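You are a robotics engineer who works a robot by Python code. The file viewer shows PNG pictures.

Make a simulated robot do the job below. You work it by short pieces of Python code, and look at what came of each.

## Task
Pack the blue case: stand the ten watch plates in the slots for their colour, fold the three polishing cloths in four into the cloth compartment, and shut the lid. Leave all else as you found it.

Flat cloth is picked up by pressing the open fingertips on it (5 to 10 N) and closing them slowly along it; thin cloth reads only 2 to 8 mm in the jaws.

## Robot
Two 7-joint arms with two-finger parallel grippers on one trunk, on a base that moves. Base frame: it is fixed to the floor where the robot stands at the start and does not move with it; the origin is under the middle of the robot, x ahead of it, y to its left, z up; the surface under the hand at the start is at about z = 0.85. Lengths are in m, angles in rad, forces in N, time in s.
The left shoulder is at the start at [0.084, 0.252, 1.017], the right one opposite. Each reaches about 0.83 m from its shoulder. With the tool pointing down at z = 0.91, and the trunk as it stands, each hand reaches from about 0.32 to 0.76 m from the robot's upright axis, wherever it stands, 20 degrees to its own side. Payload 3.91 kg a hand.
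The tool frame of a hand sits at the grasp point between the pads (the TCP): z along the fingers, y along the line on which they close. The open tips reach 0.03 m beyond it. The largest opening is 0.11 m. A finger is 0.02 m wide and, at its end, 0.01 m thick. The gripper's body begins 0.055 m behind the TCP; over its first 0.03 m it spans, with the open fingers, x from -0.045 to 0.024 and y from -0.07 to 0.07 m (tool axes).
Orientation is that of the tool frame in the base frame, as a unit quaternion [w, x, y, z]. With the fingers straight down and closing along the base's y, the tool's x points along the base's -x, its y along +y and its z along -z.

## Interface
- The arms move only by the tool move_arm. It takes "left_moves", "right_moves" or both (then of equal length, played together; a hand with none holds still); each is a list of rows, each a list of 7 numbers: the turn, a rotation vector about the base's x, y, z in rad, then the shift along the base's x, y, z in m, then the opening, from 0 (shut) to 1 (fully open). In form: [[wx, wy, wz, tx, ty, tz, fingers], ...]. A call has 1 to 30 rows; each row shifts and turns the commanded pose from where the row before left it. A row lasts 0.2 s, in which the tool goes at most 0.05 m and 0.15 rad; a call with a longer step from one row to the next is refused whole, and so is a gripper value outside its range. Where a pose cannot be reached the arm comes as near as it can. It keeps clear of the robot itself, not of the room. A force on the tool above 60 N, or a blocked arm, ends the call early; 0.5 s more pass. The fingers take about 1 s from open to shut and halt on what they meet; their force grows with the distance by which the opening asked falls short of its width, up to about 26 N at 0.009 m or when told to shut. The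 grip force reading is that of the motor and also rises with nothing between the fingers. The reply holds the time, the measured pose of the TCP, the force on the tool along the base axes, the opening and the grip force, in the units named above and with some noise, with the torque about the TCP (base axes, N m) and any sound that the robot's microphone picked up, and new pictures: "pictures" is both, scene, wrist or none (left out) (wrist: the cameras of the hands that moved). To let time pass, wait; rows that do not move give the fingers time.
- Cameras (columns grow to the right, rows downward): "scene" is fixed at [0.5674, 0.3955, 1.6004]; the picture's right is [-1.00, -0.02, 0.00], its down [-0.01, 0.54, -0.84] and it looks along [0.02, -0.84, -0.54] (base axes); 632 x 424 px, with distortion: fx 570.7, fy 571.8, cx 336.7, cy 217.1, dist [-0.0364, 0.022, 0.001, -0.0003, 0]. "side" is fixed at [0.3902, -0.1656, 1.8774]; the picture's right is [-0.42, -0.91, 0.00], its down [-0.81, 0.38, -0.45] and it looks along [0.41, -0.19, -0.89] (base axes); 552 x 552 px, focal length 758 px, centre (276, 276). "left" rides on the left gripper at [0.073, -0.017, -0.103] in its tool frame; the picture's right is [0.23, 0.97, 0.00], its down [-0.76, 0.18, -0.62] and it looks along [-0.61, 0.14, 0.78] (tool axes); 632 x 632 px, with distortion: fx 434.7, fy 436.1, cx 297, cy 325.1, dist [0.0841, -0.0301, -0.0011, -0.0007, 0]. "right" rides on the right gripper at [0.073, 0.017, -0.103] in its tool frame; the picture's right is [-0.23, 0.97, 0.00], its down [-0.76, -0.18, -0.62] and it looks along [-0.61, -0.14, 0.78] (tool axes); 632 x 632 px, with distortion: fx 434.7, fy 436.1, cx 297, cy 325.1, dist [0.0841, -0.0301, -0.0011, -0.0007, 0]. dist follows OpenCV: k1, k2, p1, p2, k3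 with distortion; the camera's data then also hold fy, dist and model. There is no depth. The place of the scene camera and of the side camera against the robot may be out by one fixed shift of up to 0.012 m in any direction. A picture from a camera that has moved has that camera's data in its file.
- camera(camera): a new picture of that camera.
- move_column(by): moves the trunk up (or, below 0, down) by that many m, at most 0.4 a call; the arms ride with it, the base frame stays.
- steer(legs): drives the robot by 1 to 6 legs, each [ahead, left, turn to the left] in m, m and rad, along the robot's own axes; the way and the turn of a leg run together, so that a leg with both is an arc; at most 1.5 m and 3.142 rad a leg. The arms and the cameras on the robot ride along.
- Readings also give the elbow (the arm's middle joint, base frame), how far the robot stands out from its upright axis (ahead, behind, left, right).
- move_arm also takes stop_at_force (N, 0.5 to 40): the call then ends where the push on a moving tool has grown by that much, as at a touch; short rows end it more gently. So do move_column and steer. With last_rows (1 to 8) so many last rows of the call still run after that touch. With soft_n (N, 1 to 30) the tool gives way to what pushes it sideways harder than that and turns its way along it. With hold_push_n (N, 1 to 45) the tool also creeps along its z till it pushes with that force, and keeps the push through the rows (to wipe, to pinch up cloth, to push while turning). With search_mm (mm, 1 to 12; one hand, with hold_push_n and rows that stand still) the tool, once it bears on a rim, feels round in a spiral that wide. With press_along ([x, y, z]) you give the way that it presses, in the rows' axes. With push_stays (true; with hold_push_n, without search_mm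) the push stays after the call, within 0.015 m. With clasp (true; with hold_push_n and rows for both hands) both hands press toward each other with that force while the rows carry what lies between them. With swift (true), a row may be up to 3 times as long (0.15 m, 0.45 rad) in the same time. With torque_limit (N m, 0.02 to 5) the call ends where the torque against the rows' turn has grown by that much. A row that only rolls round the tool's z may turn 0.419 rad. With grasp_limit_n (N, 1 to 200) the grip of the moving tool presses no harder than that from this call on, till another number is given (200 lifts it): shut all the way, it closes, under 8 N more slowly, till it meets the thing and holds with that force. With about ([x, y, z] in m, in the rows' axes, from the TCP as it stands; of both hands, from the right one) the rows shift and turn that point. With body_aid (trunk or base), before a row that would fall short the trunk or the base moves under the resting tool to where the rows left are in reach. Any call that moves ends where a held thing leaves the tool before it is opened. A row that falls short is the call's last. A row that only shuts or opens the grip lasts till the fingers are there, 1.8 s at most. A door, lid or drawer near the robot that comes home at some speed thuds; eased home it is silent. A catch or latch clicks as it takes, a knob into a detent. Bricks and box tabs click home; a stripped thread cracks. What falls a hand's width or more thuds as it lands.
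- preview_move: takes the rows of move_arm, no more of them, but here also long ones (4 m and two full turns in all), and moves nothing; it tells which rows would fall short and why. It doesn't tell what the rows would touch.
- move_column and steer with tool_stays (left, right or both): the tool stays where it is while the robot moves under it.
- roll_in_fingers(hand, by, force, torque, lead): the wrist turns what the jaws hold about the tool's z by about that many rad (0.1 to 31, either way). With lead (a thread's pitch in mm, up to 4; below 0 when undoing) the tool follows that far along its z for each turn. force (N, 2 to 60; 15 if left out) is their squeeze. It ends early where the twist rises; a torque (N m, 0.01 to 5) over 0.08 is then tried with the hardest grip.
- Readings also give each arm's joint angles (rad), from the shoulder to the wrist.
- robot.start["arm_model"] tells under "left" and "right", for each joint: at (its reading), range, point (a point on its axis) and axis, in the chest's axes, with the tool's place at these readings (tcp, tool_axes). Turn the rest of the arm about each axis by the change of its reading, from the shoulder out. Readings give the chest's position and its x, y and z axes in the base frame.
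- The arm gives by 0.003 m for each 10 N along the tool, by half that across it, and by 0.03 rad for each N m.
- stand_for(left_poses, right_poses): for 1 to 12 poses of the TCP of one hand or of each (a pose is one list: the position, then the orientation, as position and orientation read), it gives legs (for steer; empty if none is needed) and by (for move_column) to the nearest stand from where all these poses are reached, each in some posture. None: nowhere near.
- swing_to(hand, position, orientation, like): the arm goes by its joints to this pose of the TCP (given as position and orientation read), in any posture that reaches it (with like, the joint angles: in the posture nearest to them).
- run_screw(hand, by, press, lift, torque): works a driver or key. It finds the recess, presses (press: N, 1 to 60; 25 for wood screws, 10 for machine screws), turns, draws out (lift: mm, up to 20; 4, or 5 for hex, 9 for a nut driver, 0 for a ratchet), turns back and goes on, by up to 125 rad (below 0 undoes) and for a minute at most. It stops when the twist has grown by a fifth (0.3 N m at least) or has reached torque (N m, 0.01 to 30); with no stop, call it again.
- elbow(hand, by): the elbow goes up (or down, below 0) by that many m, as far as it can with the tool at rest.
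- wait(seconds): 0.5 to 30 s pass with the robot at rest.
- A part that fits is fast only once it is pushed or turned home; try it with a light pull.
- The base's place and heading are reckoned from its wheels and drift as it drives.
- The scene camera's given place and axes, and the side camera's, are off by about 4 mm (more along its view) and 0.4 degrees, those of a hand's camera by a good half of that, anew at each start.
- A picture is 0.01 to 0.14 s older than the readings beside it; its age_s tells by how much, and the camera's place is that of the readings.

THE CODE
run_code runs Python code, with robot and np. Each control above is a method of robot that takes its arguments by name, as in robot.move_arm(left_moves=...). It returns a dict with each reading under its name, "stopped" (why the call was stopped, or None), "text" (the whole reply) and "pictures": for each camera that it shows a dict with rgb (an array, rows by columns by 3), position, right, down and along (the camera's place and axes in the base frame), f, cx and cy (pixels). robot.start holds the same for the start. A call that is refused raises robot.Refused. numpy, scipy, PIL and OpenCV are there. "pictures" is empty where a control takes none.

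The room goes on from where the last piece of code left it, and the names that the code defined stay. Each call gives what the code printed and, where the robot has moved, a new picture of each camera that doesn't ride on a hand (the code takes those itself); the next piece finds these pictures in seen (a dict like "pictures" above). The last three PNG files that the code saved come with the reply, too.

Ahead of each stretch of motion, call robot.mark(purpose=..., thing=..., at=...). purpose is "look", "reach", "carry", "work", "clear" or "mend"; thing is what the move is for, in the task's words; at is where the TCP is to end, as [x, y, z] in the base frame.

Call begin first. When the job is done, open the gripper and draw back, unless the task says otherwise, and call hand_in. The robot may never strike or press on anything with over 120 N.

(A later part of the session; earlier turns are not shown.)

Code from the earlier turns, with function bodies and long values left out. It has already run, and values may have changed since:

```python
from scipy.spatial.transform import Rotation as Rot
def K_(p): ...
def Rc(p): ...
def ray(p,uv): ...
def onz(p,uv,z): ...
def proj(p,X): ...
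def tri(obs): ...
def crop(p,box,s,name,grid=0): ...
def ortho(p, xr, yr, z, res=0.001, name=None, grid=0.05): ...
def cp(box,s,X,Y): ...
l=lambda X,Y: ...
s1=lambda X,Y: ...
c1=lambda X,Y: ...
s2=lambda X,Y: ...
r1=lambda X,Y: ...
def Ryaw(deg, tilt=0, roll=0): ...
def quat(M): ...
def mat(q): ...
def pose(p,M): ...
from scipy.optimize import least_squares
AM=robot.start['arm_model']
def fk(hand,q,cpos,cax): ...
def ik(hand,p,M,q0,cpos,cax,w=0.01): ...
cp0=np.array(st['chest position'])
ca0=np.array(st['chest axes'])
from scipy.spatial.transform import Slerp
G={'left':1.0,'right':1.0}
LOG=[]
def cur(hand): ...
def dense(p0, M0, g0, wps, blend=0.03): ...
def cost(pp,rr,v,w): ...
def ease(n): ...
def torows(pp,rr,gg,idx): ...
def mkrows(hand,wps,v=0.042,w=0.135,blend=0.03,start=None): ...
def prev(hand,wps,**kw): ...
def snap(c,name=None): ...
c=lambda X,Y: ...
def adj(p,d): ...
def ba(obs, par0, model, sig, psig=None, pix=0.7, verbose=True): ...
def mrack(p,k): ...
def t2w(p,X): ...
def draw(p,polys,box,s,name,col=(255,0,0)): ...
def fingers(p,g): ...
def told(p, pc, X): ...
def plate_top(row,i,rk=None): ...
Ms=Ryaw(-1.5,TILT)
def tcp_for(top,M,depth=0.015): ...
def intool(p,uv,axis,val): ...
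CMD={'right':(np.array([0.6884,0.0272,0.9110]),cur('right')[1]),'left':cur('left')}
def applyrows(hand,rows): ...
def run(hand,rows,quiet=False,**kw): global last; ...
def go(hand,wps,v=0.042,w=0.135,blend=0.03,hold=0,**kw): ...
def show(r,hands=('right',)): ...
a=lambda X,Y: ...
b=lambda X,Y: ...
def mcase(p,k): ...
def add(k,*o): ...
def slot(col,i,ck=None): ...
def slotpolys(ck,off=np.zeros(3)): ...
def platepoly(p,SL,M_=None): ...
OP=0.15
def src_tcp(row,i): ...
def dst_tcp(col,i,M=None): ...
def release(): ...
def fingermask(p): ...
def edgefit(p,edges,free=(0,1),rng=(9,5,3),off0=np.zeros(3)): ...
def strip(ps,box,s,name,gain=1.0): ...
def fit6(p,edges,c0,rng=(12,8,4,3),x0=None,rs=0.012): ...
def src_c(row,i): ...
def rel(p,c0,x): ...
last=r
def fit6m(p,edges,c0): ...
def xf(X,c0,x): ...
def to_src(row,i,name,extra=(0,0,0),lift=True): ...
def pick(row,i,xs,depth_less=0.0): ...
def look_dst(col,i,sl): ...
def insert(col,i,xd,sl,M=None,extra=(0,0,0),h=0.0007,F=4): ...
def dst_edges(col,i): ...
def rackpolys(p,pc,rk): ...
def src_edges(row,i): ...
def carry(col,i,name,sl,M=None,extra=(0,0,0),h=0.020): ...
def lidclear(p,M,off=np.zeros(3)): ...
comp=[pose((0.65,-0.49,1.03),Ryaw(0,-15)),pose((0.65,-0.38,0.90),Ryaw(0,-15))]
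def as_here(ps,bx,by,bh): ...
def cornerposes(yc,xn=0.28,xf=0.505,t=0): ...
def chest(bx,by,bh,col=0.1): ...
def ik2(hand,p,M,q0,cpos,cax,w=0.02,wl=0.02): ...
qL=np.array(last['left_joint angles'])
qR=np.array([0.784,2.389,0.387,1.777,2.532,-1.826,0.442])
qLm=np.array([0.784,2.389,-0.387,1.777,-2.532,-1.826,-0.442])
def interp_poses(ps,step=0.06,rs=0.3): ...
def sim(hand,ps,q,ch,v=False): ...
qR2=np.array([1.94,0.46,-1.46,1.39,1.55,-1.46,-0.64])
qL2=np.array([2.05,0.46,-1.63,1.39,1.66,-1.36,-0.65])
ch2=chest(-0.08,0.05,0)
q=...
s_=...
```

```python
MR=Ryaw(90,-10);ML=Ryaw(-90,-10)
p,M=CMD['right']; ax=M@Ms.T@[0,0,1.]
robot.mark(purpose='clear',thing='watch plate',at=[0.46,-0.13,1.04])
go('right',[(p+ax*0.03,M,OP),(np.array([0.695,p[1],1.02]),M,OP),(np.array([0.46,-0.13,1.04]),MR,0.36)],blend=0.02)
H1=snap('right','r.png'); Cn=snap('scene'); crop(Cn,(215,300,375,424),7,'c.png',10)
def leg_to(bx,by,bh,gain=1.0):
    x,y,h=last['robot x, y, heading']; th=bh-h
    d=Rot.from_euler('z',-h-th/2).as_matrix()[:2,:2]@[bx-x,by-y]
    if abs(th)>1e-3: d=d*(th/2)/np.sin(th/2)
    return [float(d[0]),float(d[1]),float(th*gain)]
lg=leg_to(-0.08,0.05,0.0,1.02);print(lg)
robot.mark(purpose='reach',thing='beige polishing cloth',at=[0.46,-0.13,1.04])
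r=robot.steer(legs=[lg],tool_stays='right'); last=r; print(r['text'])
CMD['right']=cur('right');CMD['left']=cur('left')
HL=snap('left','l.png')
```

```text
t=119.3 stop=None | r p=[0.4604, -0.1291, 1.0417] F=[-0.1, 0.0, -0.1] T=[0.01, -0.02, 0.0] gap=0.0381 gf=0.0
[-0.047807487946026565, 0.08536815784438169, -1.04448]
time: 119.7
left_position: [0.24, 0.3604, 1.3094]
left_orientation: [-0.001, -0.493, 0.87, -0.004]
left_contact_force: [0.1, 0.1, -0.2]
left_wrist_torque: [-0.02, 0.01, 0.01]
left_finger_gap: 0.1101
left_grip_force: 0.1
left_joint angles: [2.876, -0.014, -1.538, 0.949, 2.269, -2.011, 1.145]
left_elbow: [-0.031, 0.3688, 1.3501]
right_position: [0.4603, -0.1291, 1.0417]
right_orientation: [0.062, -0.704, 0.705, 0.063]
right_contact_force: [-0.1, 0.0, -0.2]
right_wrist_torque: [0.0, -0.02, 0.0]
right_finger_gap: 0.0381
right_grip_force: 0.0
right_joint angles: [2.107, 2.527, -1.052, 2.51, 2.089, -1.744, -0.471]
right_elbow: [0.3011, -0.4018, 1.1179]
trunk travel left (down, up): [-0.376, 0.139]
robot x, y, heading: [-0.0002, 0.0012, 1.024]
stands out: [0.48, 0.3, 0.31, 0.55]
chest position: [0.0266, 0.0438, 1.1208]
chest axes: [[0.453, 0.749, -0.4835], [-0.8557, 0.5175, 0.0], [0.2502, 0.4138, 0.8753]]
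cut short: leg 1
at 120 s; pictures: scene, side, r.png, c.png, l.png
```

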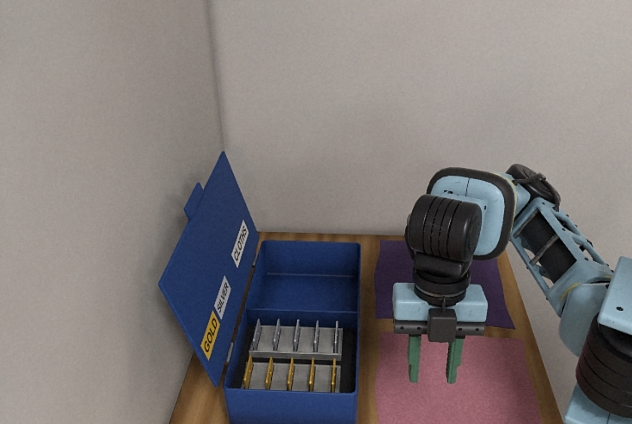

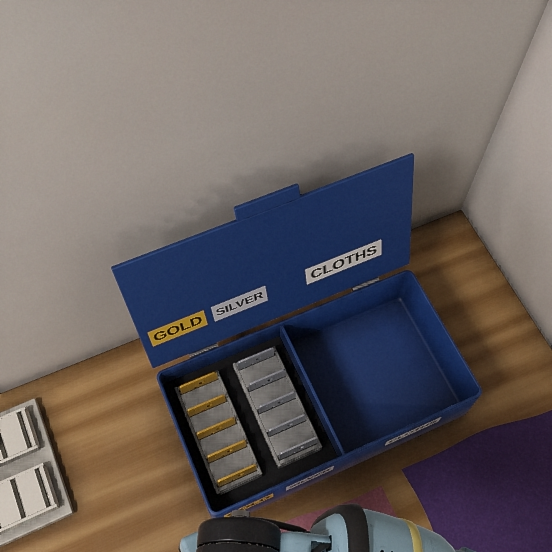

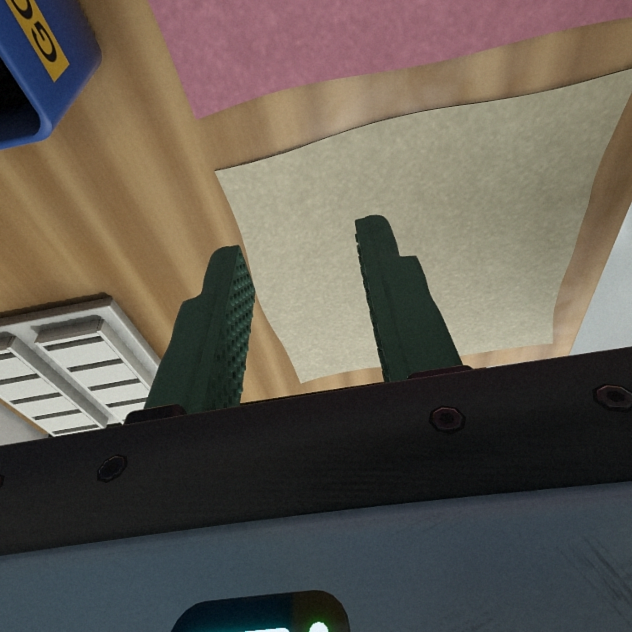

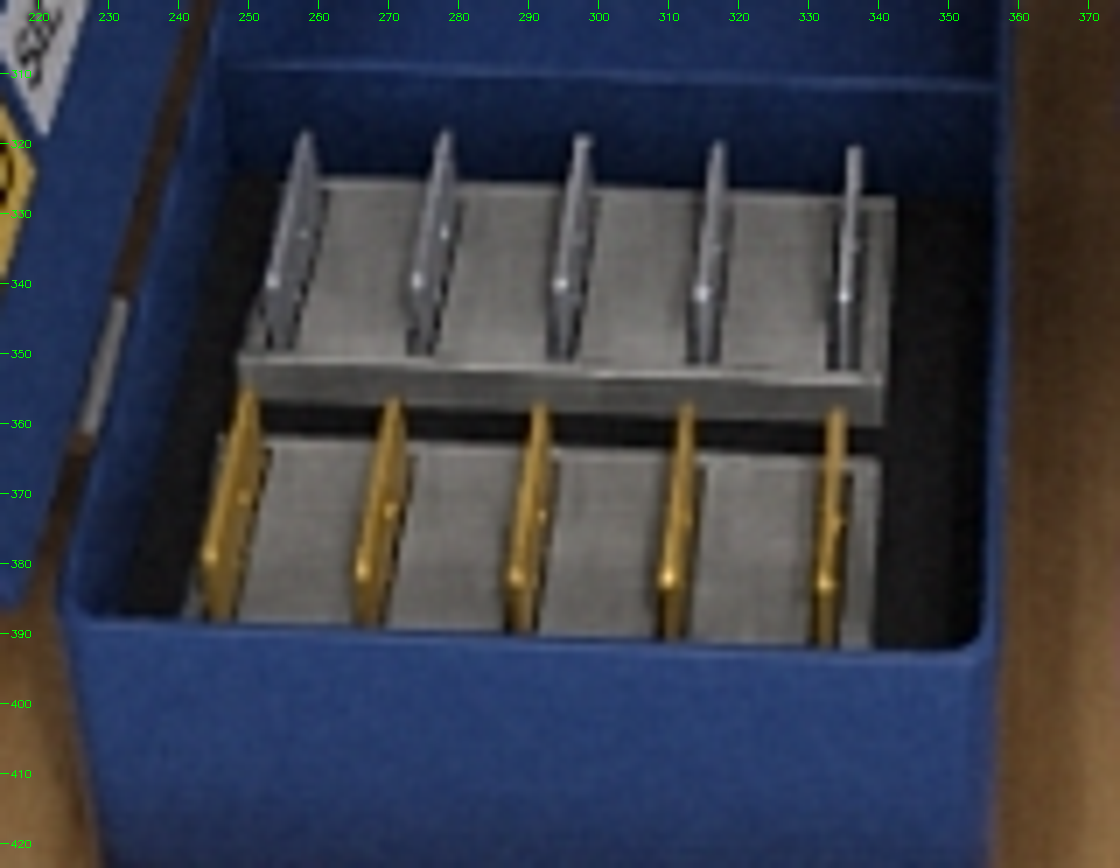

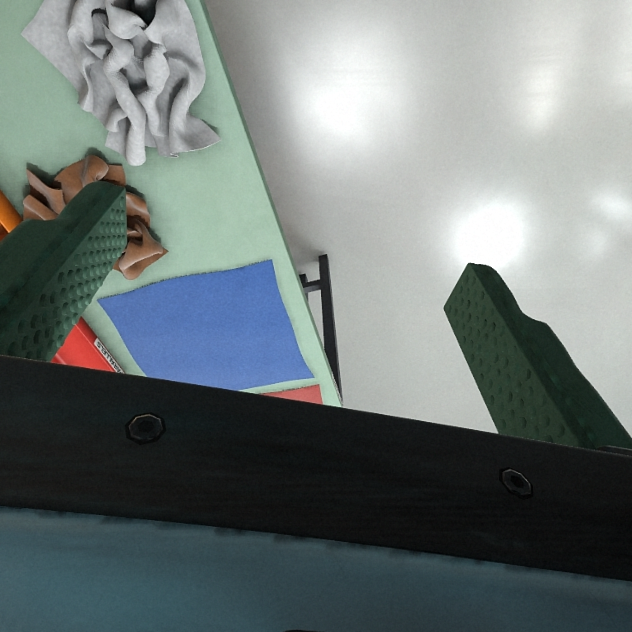

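```python
robot.mark(purpose='reach',thing='beige polishing cloth',at=[0.05,-0.41,1.04])
r=robot.steer(legs=[lg]); last=r; print(r['text'])
CMD['right']=cur('right');CMD['left']=cur('left')
HL=snap('left','l.png');HR=snap('right','r.png')
print('beige corners from H1',onz(H1,[(215,171),(301,383),(553,344),(640,66)],0.853))
prev('right',[((0.25,-0.2,1.02),MR,0.36),((0.29,-0.06,0.96),MR,0.36),((0.28,-0.06,0.88),MR,0.36),((0.39,-0.06,1.0),MR,0.36),((0.51,-0.06,0.89),MR,0.36)])
prev('left',[((0.33,0.16,1.1),Ryaw(-60,-10),0.36),((0.29,0.16,0.96),ML,0.36),((0.28,0.16,0.88),ML,0.36),((0.39,0.16,1.0),ML,0.36),((0.51,0.16,0.89),ML,0.36)])
```

```text
time: 122.8
left_position: [0.3534, 0.0218, 1.3092]
left_orientation: [-0.003, 0.011, 1.0, -0.003]
left_contact_force: [0.2, 0.1, -0.1]
left_wrist_torque: [-0.02, 0.03, 0.01]
left_finger_gap: 0.1101
left_grip_force: 0.1
left_joint angles: [2.876, -0.014, -1.538, 0.948, 2.269, -2.011, 1.145]
left_elbow: [0.2252, 0.261, 1.3501]
right_position: [0.0385, -0.4132, 1.0418]
right_orientation: [0.085, -0.255, 0.963, 0.023]
right_contact_force: [0.0, 0.3, -0.3]
right_wrist_torque: [-0.03, -0.02, 0.0]
right_finger_gap: 0.0381
right_grip_force: 0.0
right_joint angles: [2.107, 2.527, -1.052, 2.51, 2.089, -1.742, -0.471]
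right_elbow: [-0.278, -0.41, 1.1181]
trunk travel left (down, up): [-0.376, 0.139]
robot x, y, heading: [-0.079, 0.05, -0.025]
stands out: [0.48, 0.3, 0.31, 0.55]
chest position: [-0.0275, 0.0492, 1.1208]
chest axes: [[0.875, -0.0198, -0.4837], [0.0226, 0.9997, 0.0], [0.4836, -0.011, 0.8752]]
beige corners from H1 [[ 0.5214 -0.0802  0.853 ]
 [ 0.5209  0.1824  0.853 ]
 [ 0.2578  0.1851  0.853 ]
 [ 0.2627 -0.0772  0.853 ]]
22 right hand would fall short: row 1, 2, 3, 4, 5, 6, 7, 8, 9, 10, 11, 12, 13, 14 (row 1: joint 2, 4 at its end (1 is at the shoulder); short by 0.016 m and 0.052 rad; another posture of the arm reaches the last pose; with body_aid the robot looks for a place from which the rows are in reach)
22 every row is in reach
at 123 s; pictures: scene, side, l.png, r.png
```

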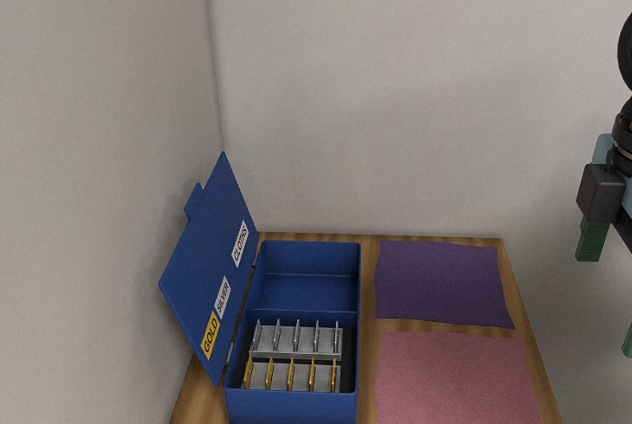

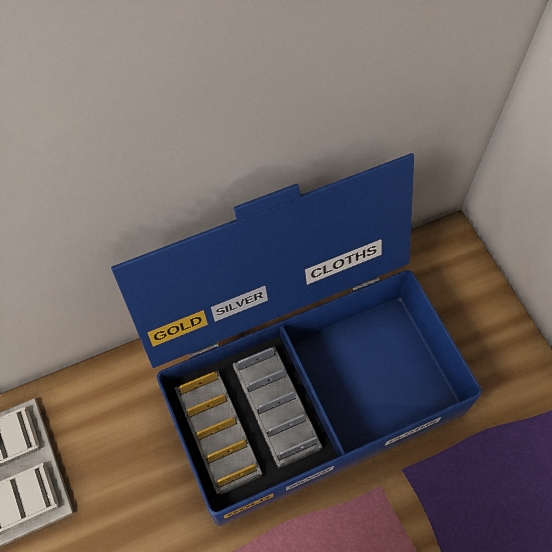

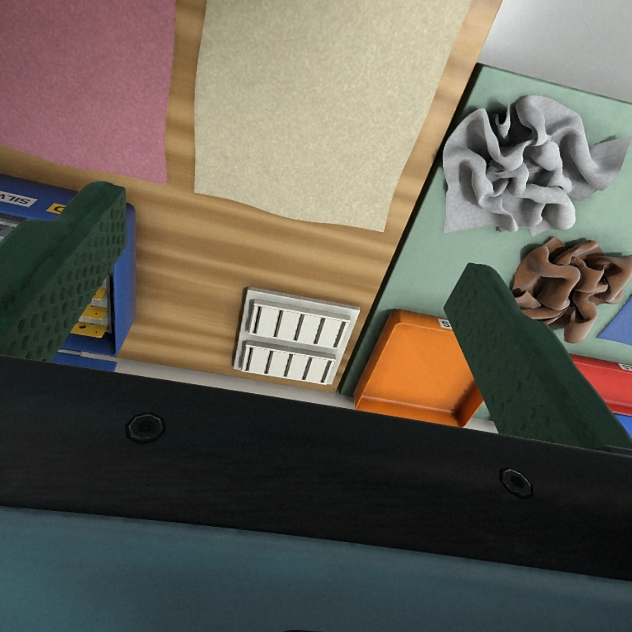

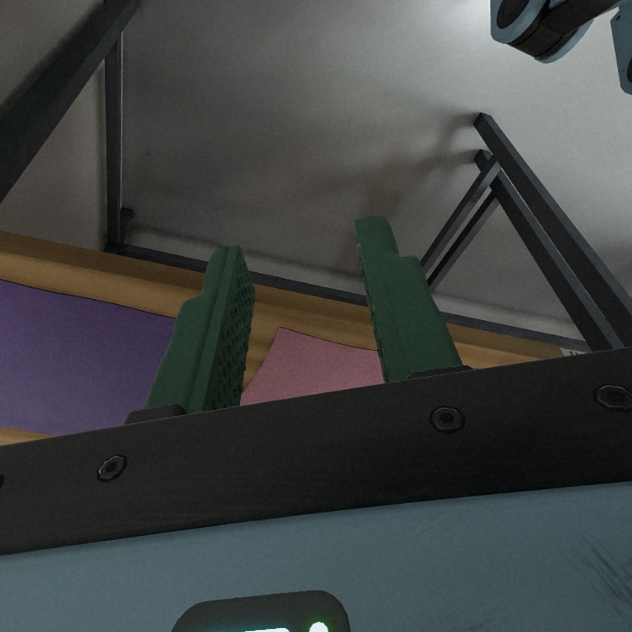

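```python
print('beige corners from HL',onz(HL,[(194,192),(384,232)],0.853),onz(HL,[(166,183)],0.853))
y0=Rot.from_matrix(CMD['right'][1]@Ryaw(0,-10).T).as_euler('zyx',degrees=True);print(y0)
wR=[((0.2,-0.44,1.03),Ryaw(50,-10),0.36),((0.34,-0.27,1.01),Ryaw(75,-10),0.36),((0.30,-0.06,0.96),MR,0.36)]
prev('right',wR+[((0.28,-0.06,0.88),MR,0.36),((0.39,-0.06,1.0),MR,0.36),((0.51,-0.06,0.89),MR,0.36)])
ch=(np.array(last['chest position']),np.array(last['chest axes']))
print(sim('right',[pose(*cur('right'))]+[pose(w[0],w[1]) for w in wR],np.array(last['right_joint angles']),ch,v=True))
```

```text
beige corners from HL [[ 0.5247 -0.0832  0.853 ]
 [ 0.5258  0.1792  0.853 ]] [[ 0.5208 -0.1189  0.853 ]]
[29.6676 -0.0624  0.0981]
24 every row is in reach
[ 0.038 -0.413  1.042] [ 2.18  2.49 -1.07  2.5   2.08 -1.81 -0.44] 0.0013 [-0.27 -0.42  1.1 ]
[ 0.092 -0.422  1.038] [ 2.1   2.3  -1.11  2.44  2.02 -1.73 -0.44] 0.0 [-0.22 -0.46  1.12]
[ 0.146 -0.431  1.034] [ 2.05  2.11 -1.14  2.34  1.96 -1.7  -0.48] 0.0 [-0.17 -0.5   1.13]
[ 0.2  -0.44  1.03] [ 2.02  1.92 -1.16  2.21  1.9  -1.69 -0.56] 0.0 [-0.11 -0.52  1.13]
[ 0.235 -0.398  1.025] [ 2.    1.76 -1.15  2.23  1.88 -1.68 -0.49] 0.0 [-0.06 -0.53  1.13]
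[ 0.27  -0.355  1.02 ] [ 2.    1.59 -1.16  2.22  1.85 -1.68 -0.44] 0.0 [ 0.   -0.54  1.12]
[ 0.305 -0.312  1.015] [ 2.    1.4  -1.18  2.18  1.82 -1.68 -0.41] 0.0 [ 0.06 -0.53  1.12]
[ 0.34 -0.27  1.01] [ 2.    1.22 -1.2   2.1   1.78 -1.68 -0.42] 0.0 [ 0.12 -0.51  1.11]
[ 0.33  -0.218  0.998] [ 1.99  1.11 -1.22  2.18  1.75 -1.65 -0.31] 0.0 [ 0.15 -0.49  1.11]
[ 0.32  -0.165  0.985] [ 1.98  0.98 -1.25  2.23  1.72 -1.62 -0.21] 0.0 [ 0.19 -0.47  1.1 ]
[ 0.31  -0.112  0.972] [ 1.98  0.83 -1.29  2.25  1.67 -1.6  -0.11] 0.0 [ 0.22 -0.44  1.09]
[ 0.3  -0.06  0.96] [ 1.97  0.67 -1.33  2.23  1.62 -1.59 -0.04] 0.0 [ 0.26 -0.39  1.09]
('err 0.001 margin 0.01(j3) ey -0.54..-0.39 ez 1.09..1.13', array([ 1.9681,  0.6699, -1.33  ,  2.2304,  1.6175, -1.5855, -0.0386]))
at 123 s; pictures: scene, side
```

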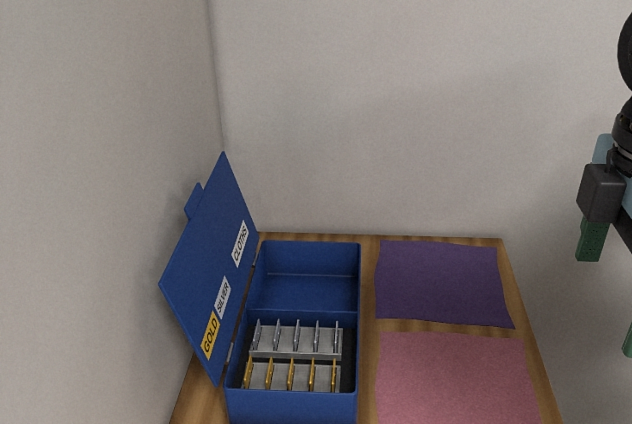

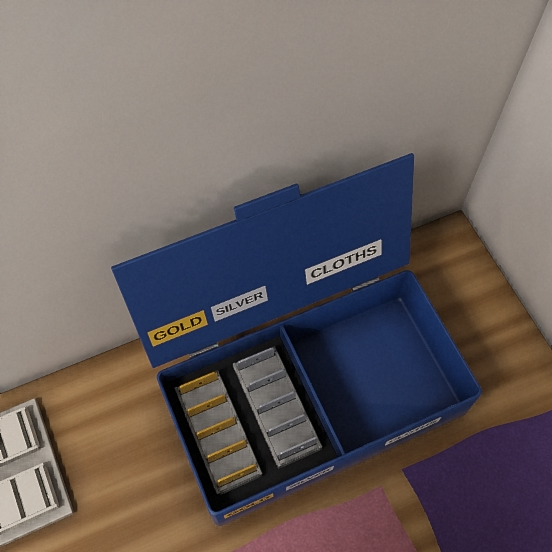

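```python
def mk2(wl,wr,v=0.042,w=0.135,blend=0.03,n=None):
    D={};cs={}
    for h,wp in(('left',wl),('right',wr)):
        D[h]=dense(*CMD[h],G[h],wp,blend); cs[h]=np.r_[0,np.cumsum(cost(D[h][0],D[h][1],v,w))]
    if n is None:
        n=int(np.ceil(max(c_[-1] for c_ in cs.values()))); n+=1 if n>=2 else 0
    return [torows(*D[h],np.interp(ease(n)*cs[h][-1],cs[h],np.arange(len(cs[h])))) for h in('left','right')]
def run2(rl,rr,**kw):
    global last
    r=robot.move_arm(left_moves=rl,right_moves=rr,**kw); last=r; LOG.append(r)
    for h,rows in(('left',rl),('right',rr)):
        G[h]=rows[-1][6]; applyrows(h,rows)
        if r['stopped'] or 'hold_push_n' in kw or np.linalg.norm(CMD[h][0]-cur(h)[0])>0.004:
            if not r['stopped'] and 'hold_push_n' not in kw: print('resync',h,CMD[h][0]-cur(h)[0])
            CMD[h]=(cur(h)[0],CMD[h][1] if Rot.from_matrix(CMD[h][1]@cur(h)[1].T).magnitude()<0.02 else cur(h)[1])
    show(r,('left','right')); return r
def go2(wl,wr,v=0.042,w=0.135,blend=0.03,hold=0,**kw):
    rl,rr=mk2(wl,wr,v,w,blend)
    rl+=[[0,0,0,0,0,0,rl[-1][6]]]*hold; rr+=[[0,0,0,0,0,0,rr[-1][6]]]*hold
    return run2(rl,rr,**kw)
MR=Ryaw(90);ML=Ryaw(-90); PO=0.31
wR=[((0.2,-0.44,1.03),Ryaw(50,-5),PO),((0.34,-0.27,1.01),Ryaw(75),PO),((0.287,-0.056,0.95),MR,PO)]
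wL=[((0.33,0.13,1.12),Ryaw(-55),0.5),((0.287,0.158,0.95),ML,PO)]
rl,rr=mk2(wL,wR); pv=robot.preview_move(left_moves=rl,right_moves=rr)['text'];print(len(rl),pv)
if 'every row' in pv:
    robot.mark(purpose='reach',thing='beige polishing cloth',at=[0.285,-0.056,0.88])
    go2(wL,wR,hold=1)
    print(last['left_joint angles'],last['left_elbow'],last['right_joint angles'],last['right_elbow'])
    HL=snap('left','l.png');HR=snap('right','r.png')
```

```text
16 every row is in reach
t=126.8 stop=None | l p=[0.2862, 0.1581, 0.9503] F=[-0.2, 0.1, -0.2] T=[-0.02, -0.03, 0.01] gap=0.0333 gf=0.0 | r p=[0.2865, -0.0559, 0.95] F=[-0.1, -0.1, -0.3] T=[0.01, -0.01, 0.0] gap=0.0352 gf=0.0
[2.215, 0.634, -1.616, 2.272, 1.677, -1.524, 0.086] [0.283, 0.4668, 1.1509] [1.99, 0.559, -1.388, 2.227, 1.595, -1.723, 0.073] [0.278, -0.3611, 1.0919]
at 127 s; pictures: scene, side, l.png, r.png
```

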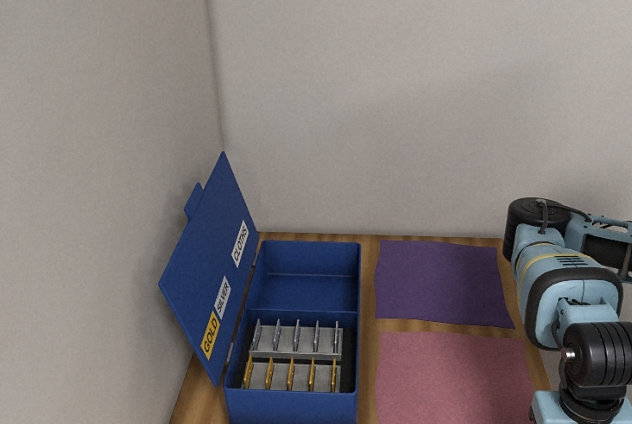

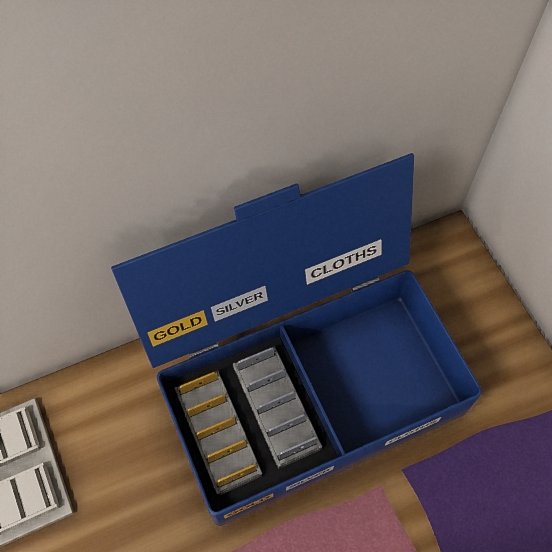

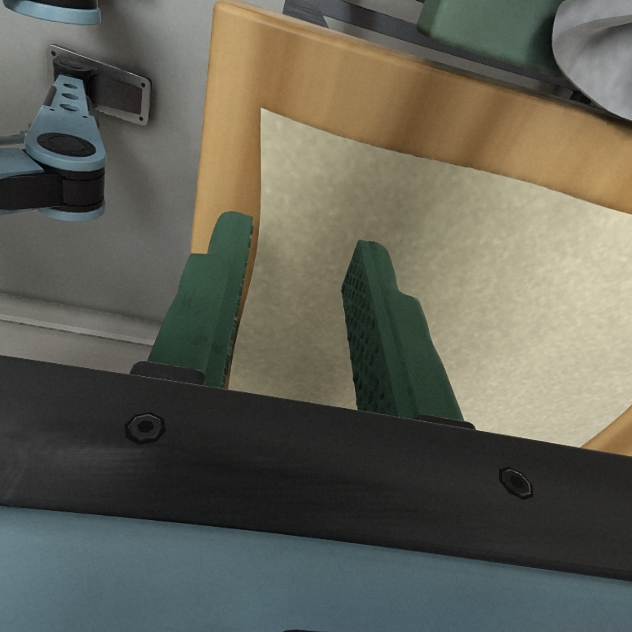

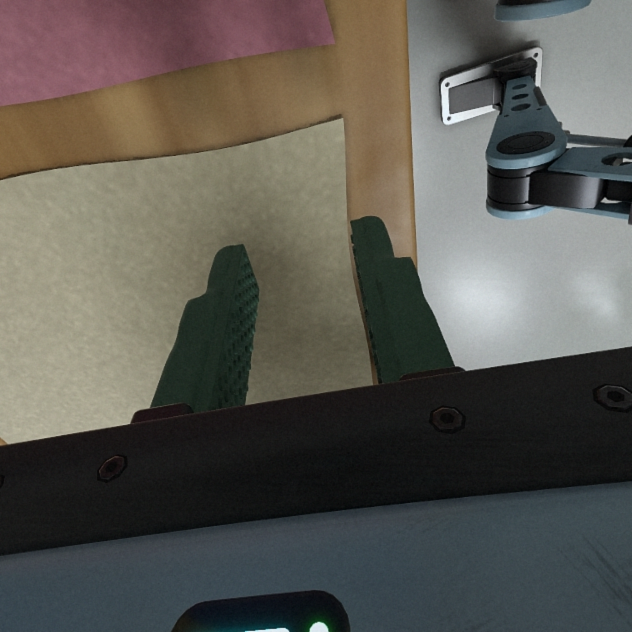

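```python
ZT=0.853
cl=onz(HL,[(261,108),(260.5,160),(260,200)],ZT);cr=onz(HR,[(343,118),(345,165),(347,210)],ZT);print(cl,cr)
gl=np.array([cl[1,0]+0.0225,cl[0,1]-0.022,0.893]);gr=np.array([cr[1,0]+0.0225,cr[0,1]+0.022,0.893]);print(gl,gr)
go2([(gl,ML,PO)],[(gr,MR,PO)],v=0.03)
z=[[0,0,0,0,0,0,PO]]*6
r=run2(z,z,hold_push_n=7)
HL=snap('left','l.png');HR=snap('right','r.png')
```

```text
[[0.2648 0.1833 0.853 ]
 [0.2681 0.1627 0.853 ]
 [0.271  0.1444 0.853 ]] [[ 0.262  -0.0777  0.853 ]
 [ 0.2642 -0.0586  0.853 ]
 [ 0.2666 -0.0375  0.853 ]]
[0.2906 0.1613 0.893 ] [ 0.2867 -0.0557  0.893 ]
t=127.8 stop=None | l p=[0.2898, 0.161, 0.8935] F=[0.1, 0.2, -0.1] T=[-0.03, 0.02, 0.02] gap=0.0333 gf=0.0 | r p=[0.2869, -0.0557, 0.8926] F=[0.0, 0.1, 0.1] T=[-0.02, 0.0, 0.01] gap=0.0352 gf=0.1
t=129.6 stop=None | l p=[0.2893, 0.1616, 0.8811] F=[0.6, 0.4, 5.3] T=[0.02, 0.07, 0.01] gap=0.0330 gf=0.0 | r p=[0.2865, -0.0558, 0.8863] F=[0.1, -0.2, 7.7] T=[-0.07, -0.14, -0.01] gap=0.0342 gf=0.1
at 130 s; pictures: scene, side, l.png, r.png
```

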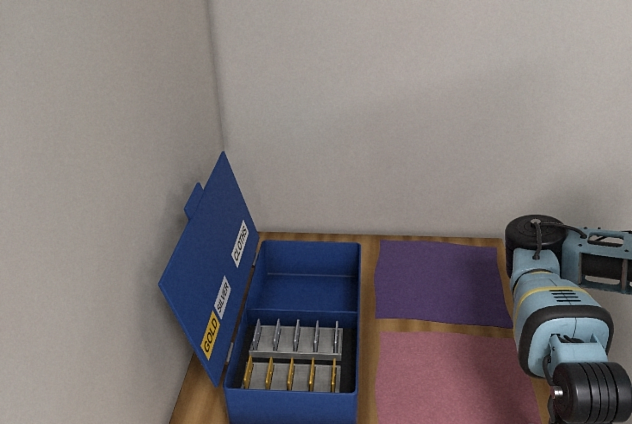

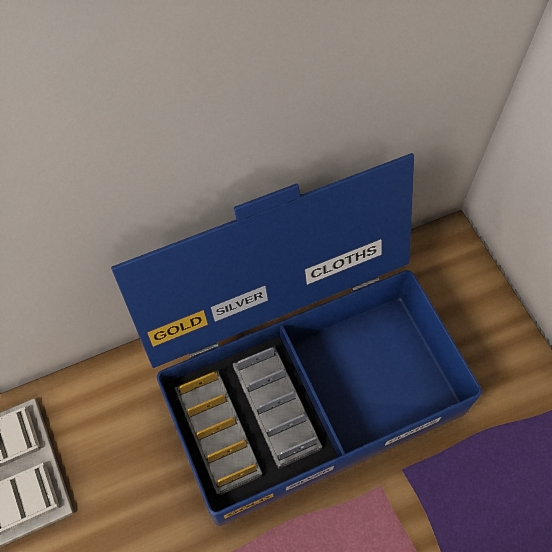

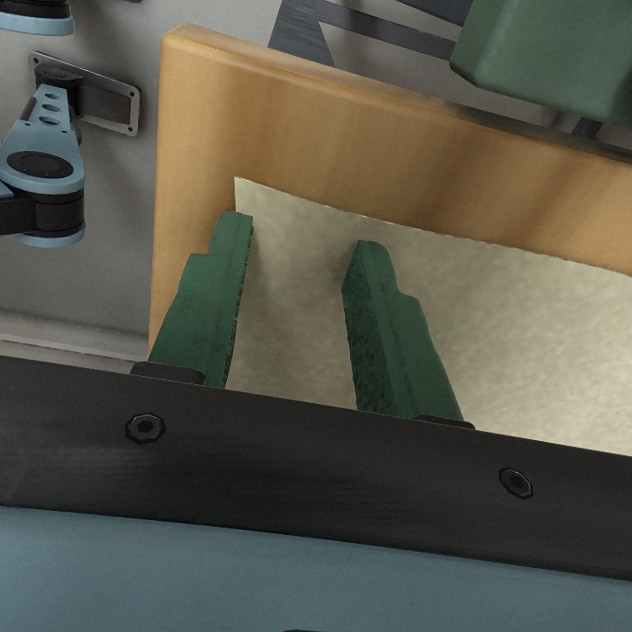

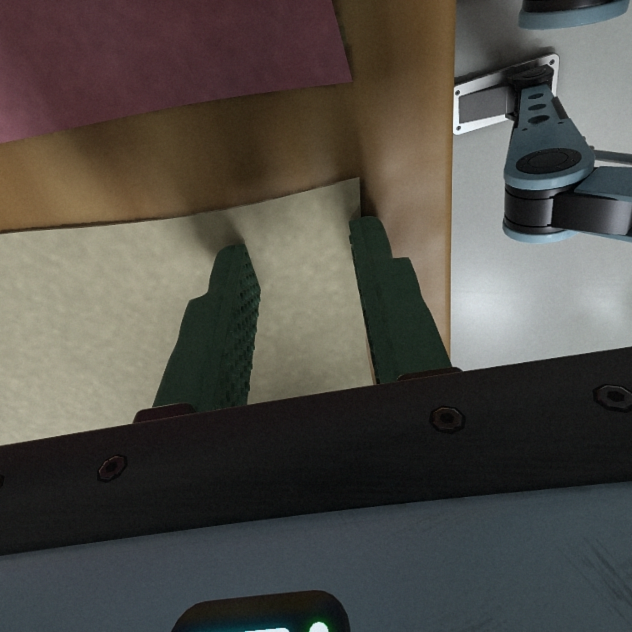

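```python
z=[[0,0,0,0,0,0,float(g)] for g in [0.26,0.21,0.16,0.11,0.06,0.0,0.0]]
r=run2(z,z,hold_push_n=7)
HL=snap('left');HR=snap('right')
crop(HL,(150,120,450,380),3,'l.png',20);crop(HR,(150,120,450,380),3,'r.png',20)
```

```text
t=137.0 stop=None | l p=[0.2895, 0.1607, 0.8809] F=[0.1, -2.0, 7.2] T=[-0.06, 0.01, 0.03] gap=0.0029 gf=5.9 | r p=[0.2865, -0.0556, 0.8863] F=[1.4, 2.0, 6.6] T=[0.01, -0.08, 0.02] gap=0.0026 gf=21.8
at 137 s; pictures: scene, side, l.png, r.png
```

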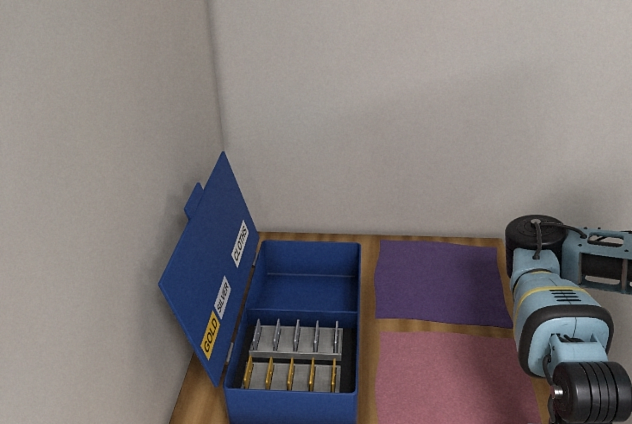

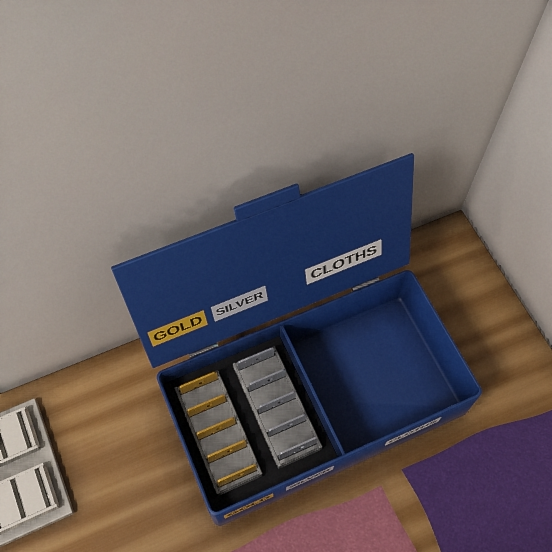

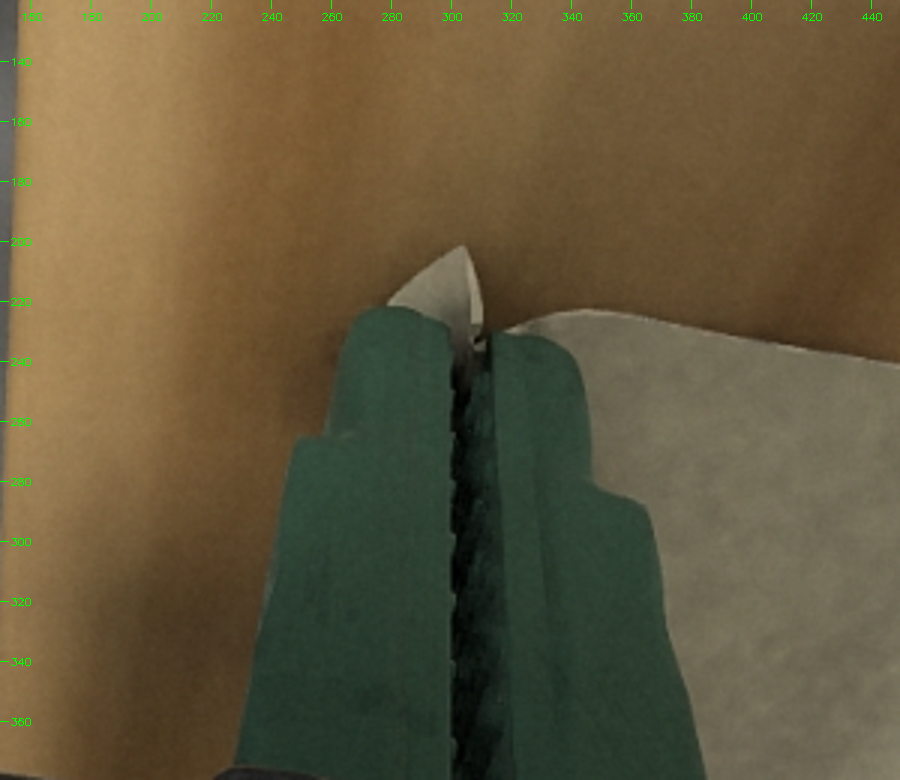

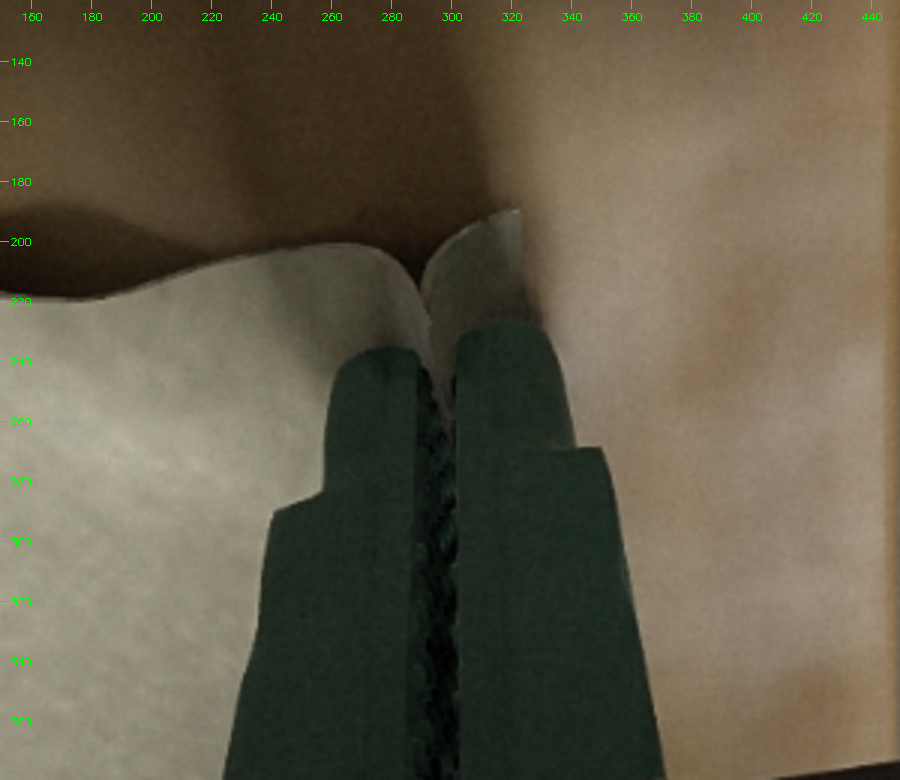

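```python
ZL,ZR=0.8815,0.8868   # TCP heights with the tips on the cloth
def arc(x0,x1,H,a0,a1,n):
    return [((x0+x1)/2-(x1-x0)/2*np.cos(a_),H*np.sin(a_)) for a_ in np.radians(np.linspace(a0,a1,n))]
robot.mark(purpose='work',thing='beige polishing cloth',at=[0.49,-0.056,0.895])
pts=arc(0.288,0.488,0.07,15,90,5)
go2([((x+0.0015,0.1595,ZL+h),ML,0) for x,h in pts],[((x-0.0015,-0.0545,ZR+h),MR,0) for x,h in pts],v=0.022,blend=0.01,hold=1)
HL=snap('left','l.png');HR=snap('right','r.png')
```

```text
t=139.1 stop=None | l p=[0.39, 0.1595, 0.9492] F=[0.0, -0.7, 0.1] T=[-0.06, -0.01, 0.02] gap=0.0026 gf=5.1 | r p=[0.3864, -0.0548, 0.9534] F=[-0.3, 1.0, -0.2] T=[0.01, -0.02, 0.0] gap=0.0026 gf=21.9
at 139 s; pictures: scene, side, l.png, r.png
```

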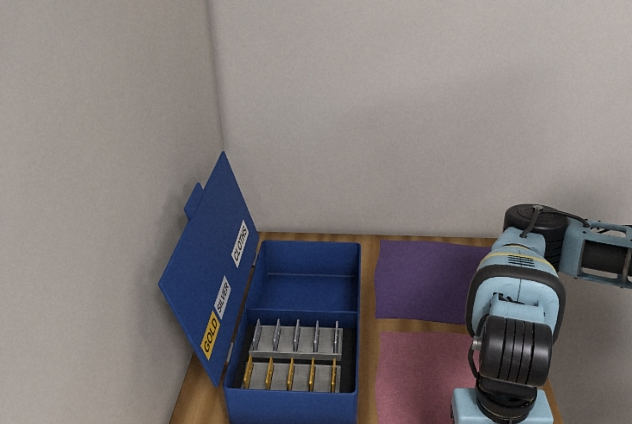

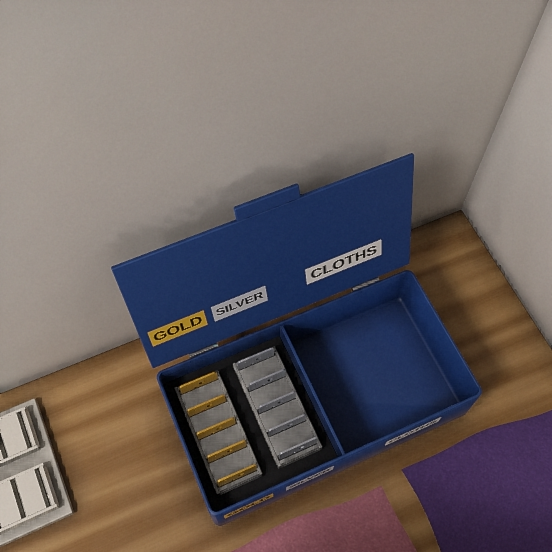

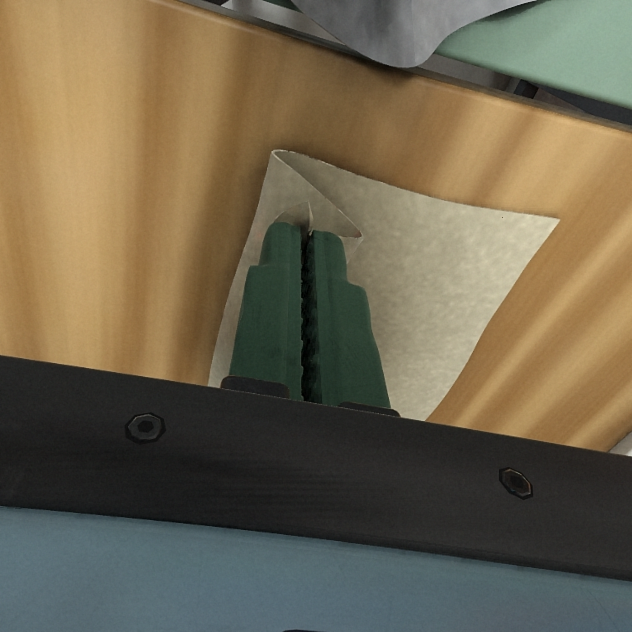

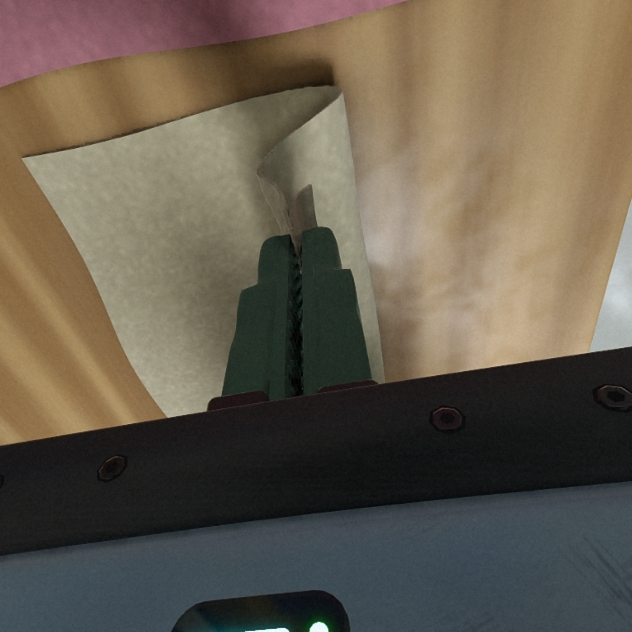

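```python
ZTL,ZTR=ZL-0.03,ZR-0.03
print('L far corner, edge',onz(HL,[(560,219),(491,320),(428,420),(440,199),(340,166)],ZTL))
print('R far corner, edge',onz(HR,[(22,158),(100,295),(167,416),(140,131),(260,96)],ZTR))
crop(HL,(220,130,420,300),5,'l.png',20);crop(HR,(200,70,400,270),5,'r.png',20)
```

```text
L far corner, edge [[0.5191 0.1675 0.8515]
 [0.5184 0.1035 0.8515]
 [0.5199 0.0108 0.8515]
 [0.4585 0.165  0.8515]
 [0.4076 0.1696 0.8515]]
R far corner, edge [[ 0.5016 -0.0909  0.8568]
 [ 0.5061 -0.0179  0.8568]
 [ 0.5124  0.0851  0.8568]
 [ 0.4468 -0.0906  0.8568]
 [ 0.3934 -0.0922  0.8568]]
at 139 s; pictures: l.png, r.png
```

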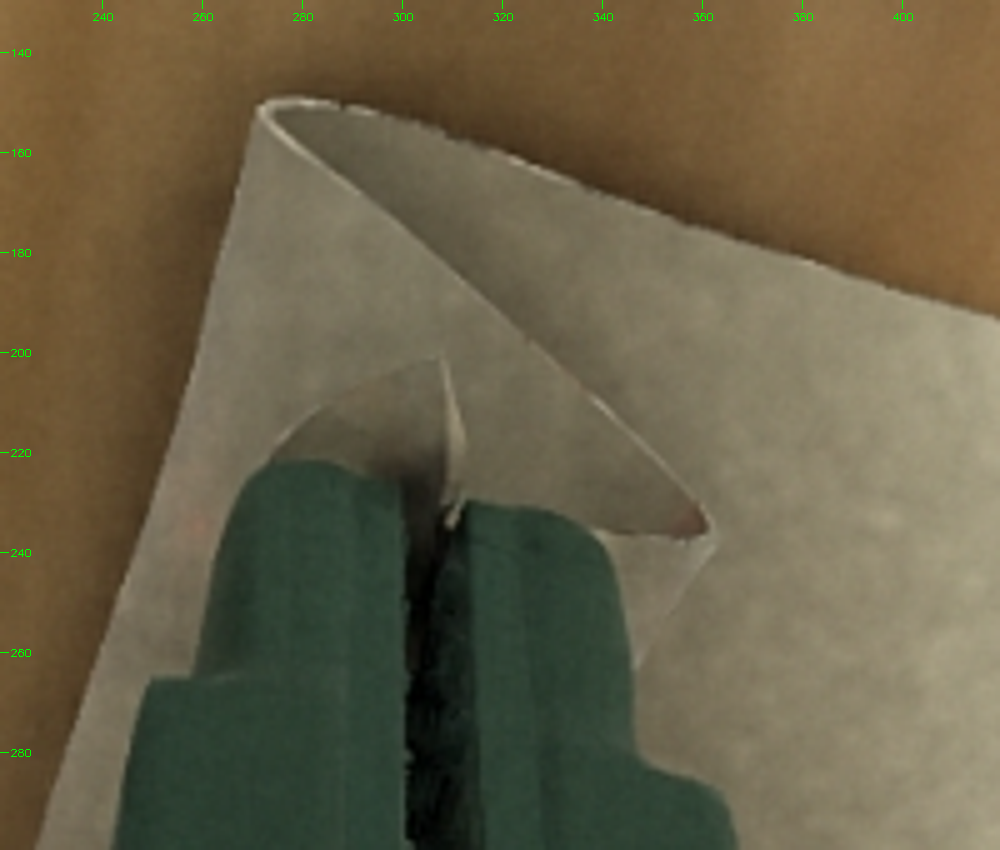

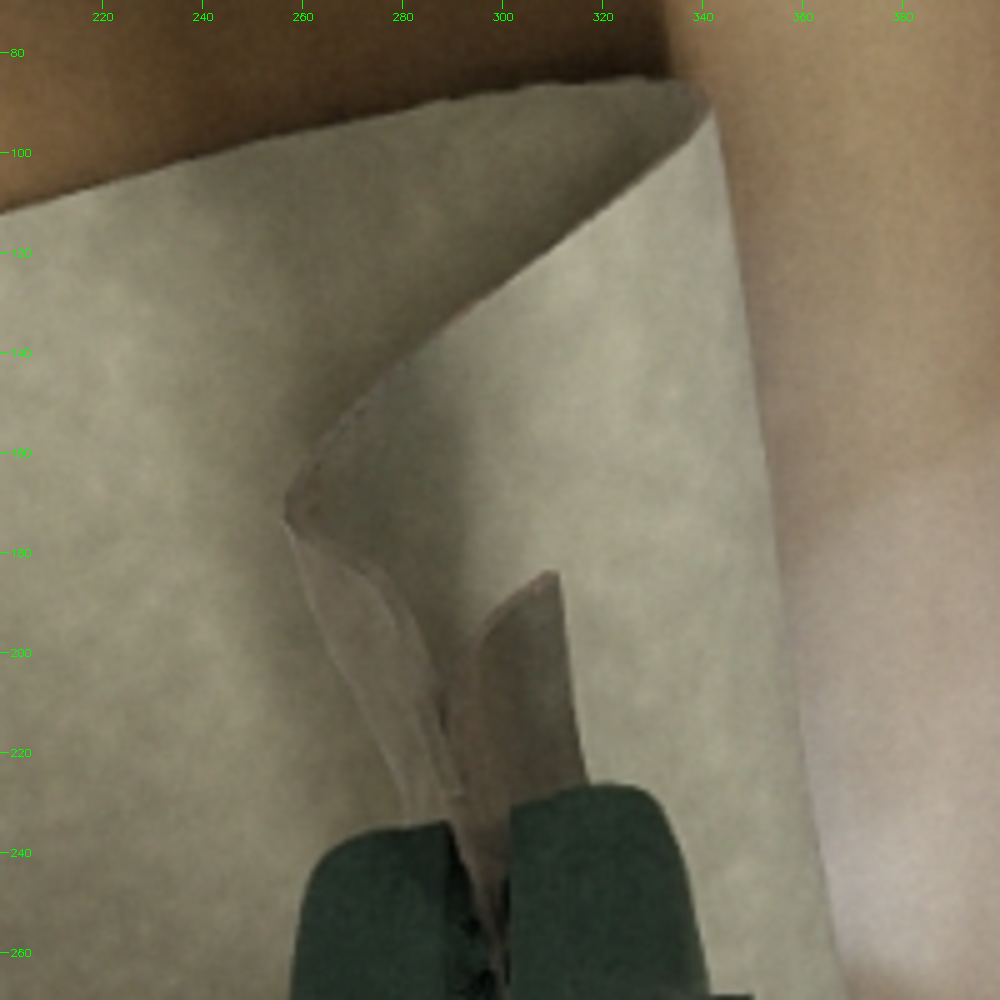

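```python
def arcw(p0,p1,zb,H,M,n=6,hend=0.012,g=0):
    out=[]
    for a_ in np.radians(np.linspace(0,80,n))[1:]:
        s_=np.sin(a_)/np.sin(np.radians(80)); hh=hend+(H-hend)*(np.cos(a_)-np.cos(np.radians(80)))/(1-np.cos(np.radians(80)))
        out.append((np.array([p0[0]+(p1[0]-p0[0])*s_,p0[1]+(p1[1]-p0[1])*s_,zb+hh]),M,g))
    return out
go2(arcw(CMD['left'][0],(0.494,0.150),ZL,0.068,ML),arcw(CMD['right'][0],(0.474,-0.064),ZR,0.068,MR),v=0.02,blend=0.01,hold=1)
HL=snap('left','l.png');HR=snap('right','r.png')
```

```text
t=141.1 stop=None | l p=[0.4944, 0.1503, 0.8914] F=[-0.2, -1.5, 0.2] T=[-0.08, 0.0, 0.02] gap=0.0026 gf=5.0 | r p=[0.4739, -0.0639, 0.8971] F=[0.3, 2.0, 3.2] T=[0.11, 0.0, 0.0] gap=0.0026 gf=21.7
at 141 s; pictures: scene, side, l.png, r.png
```

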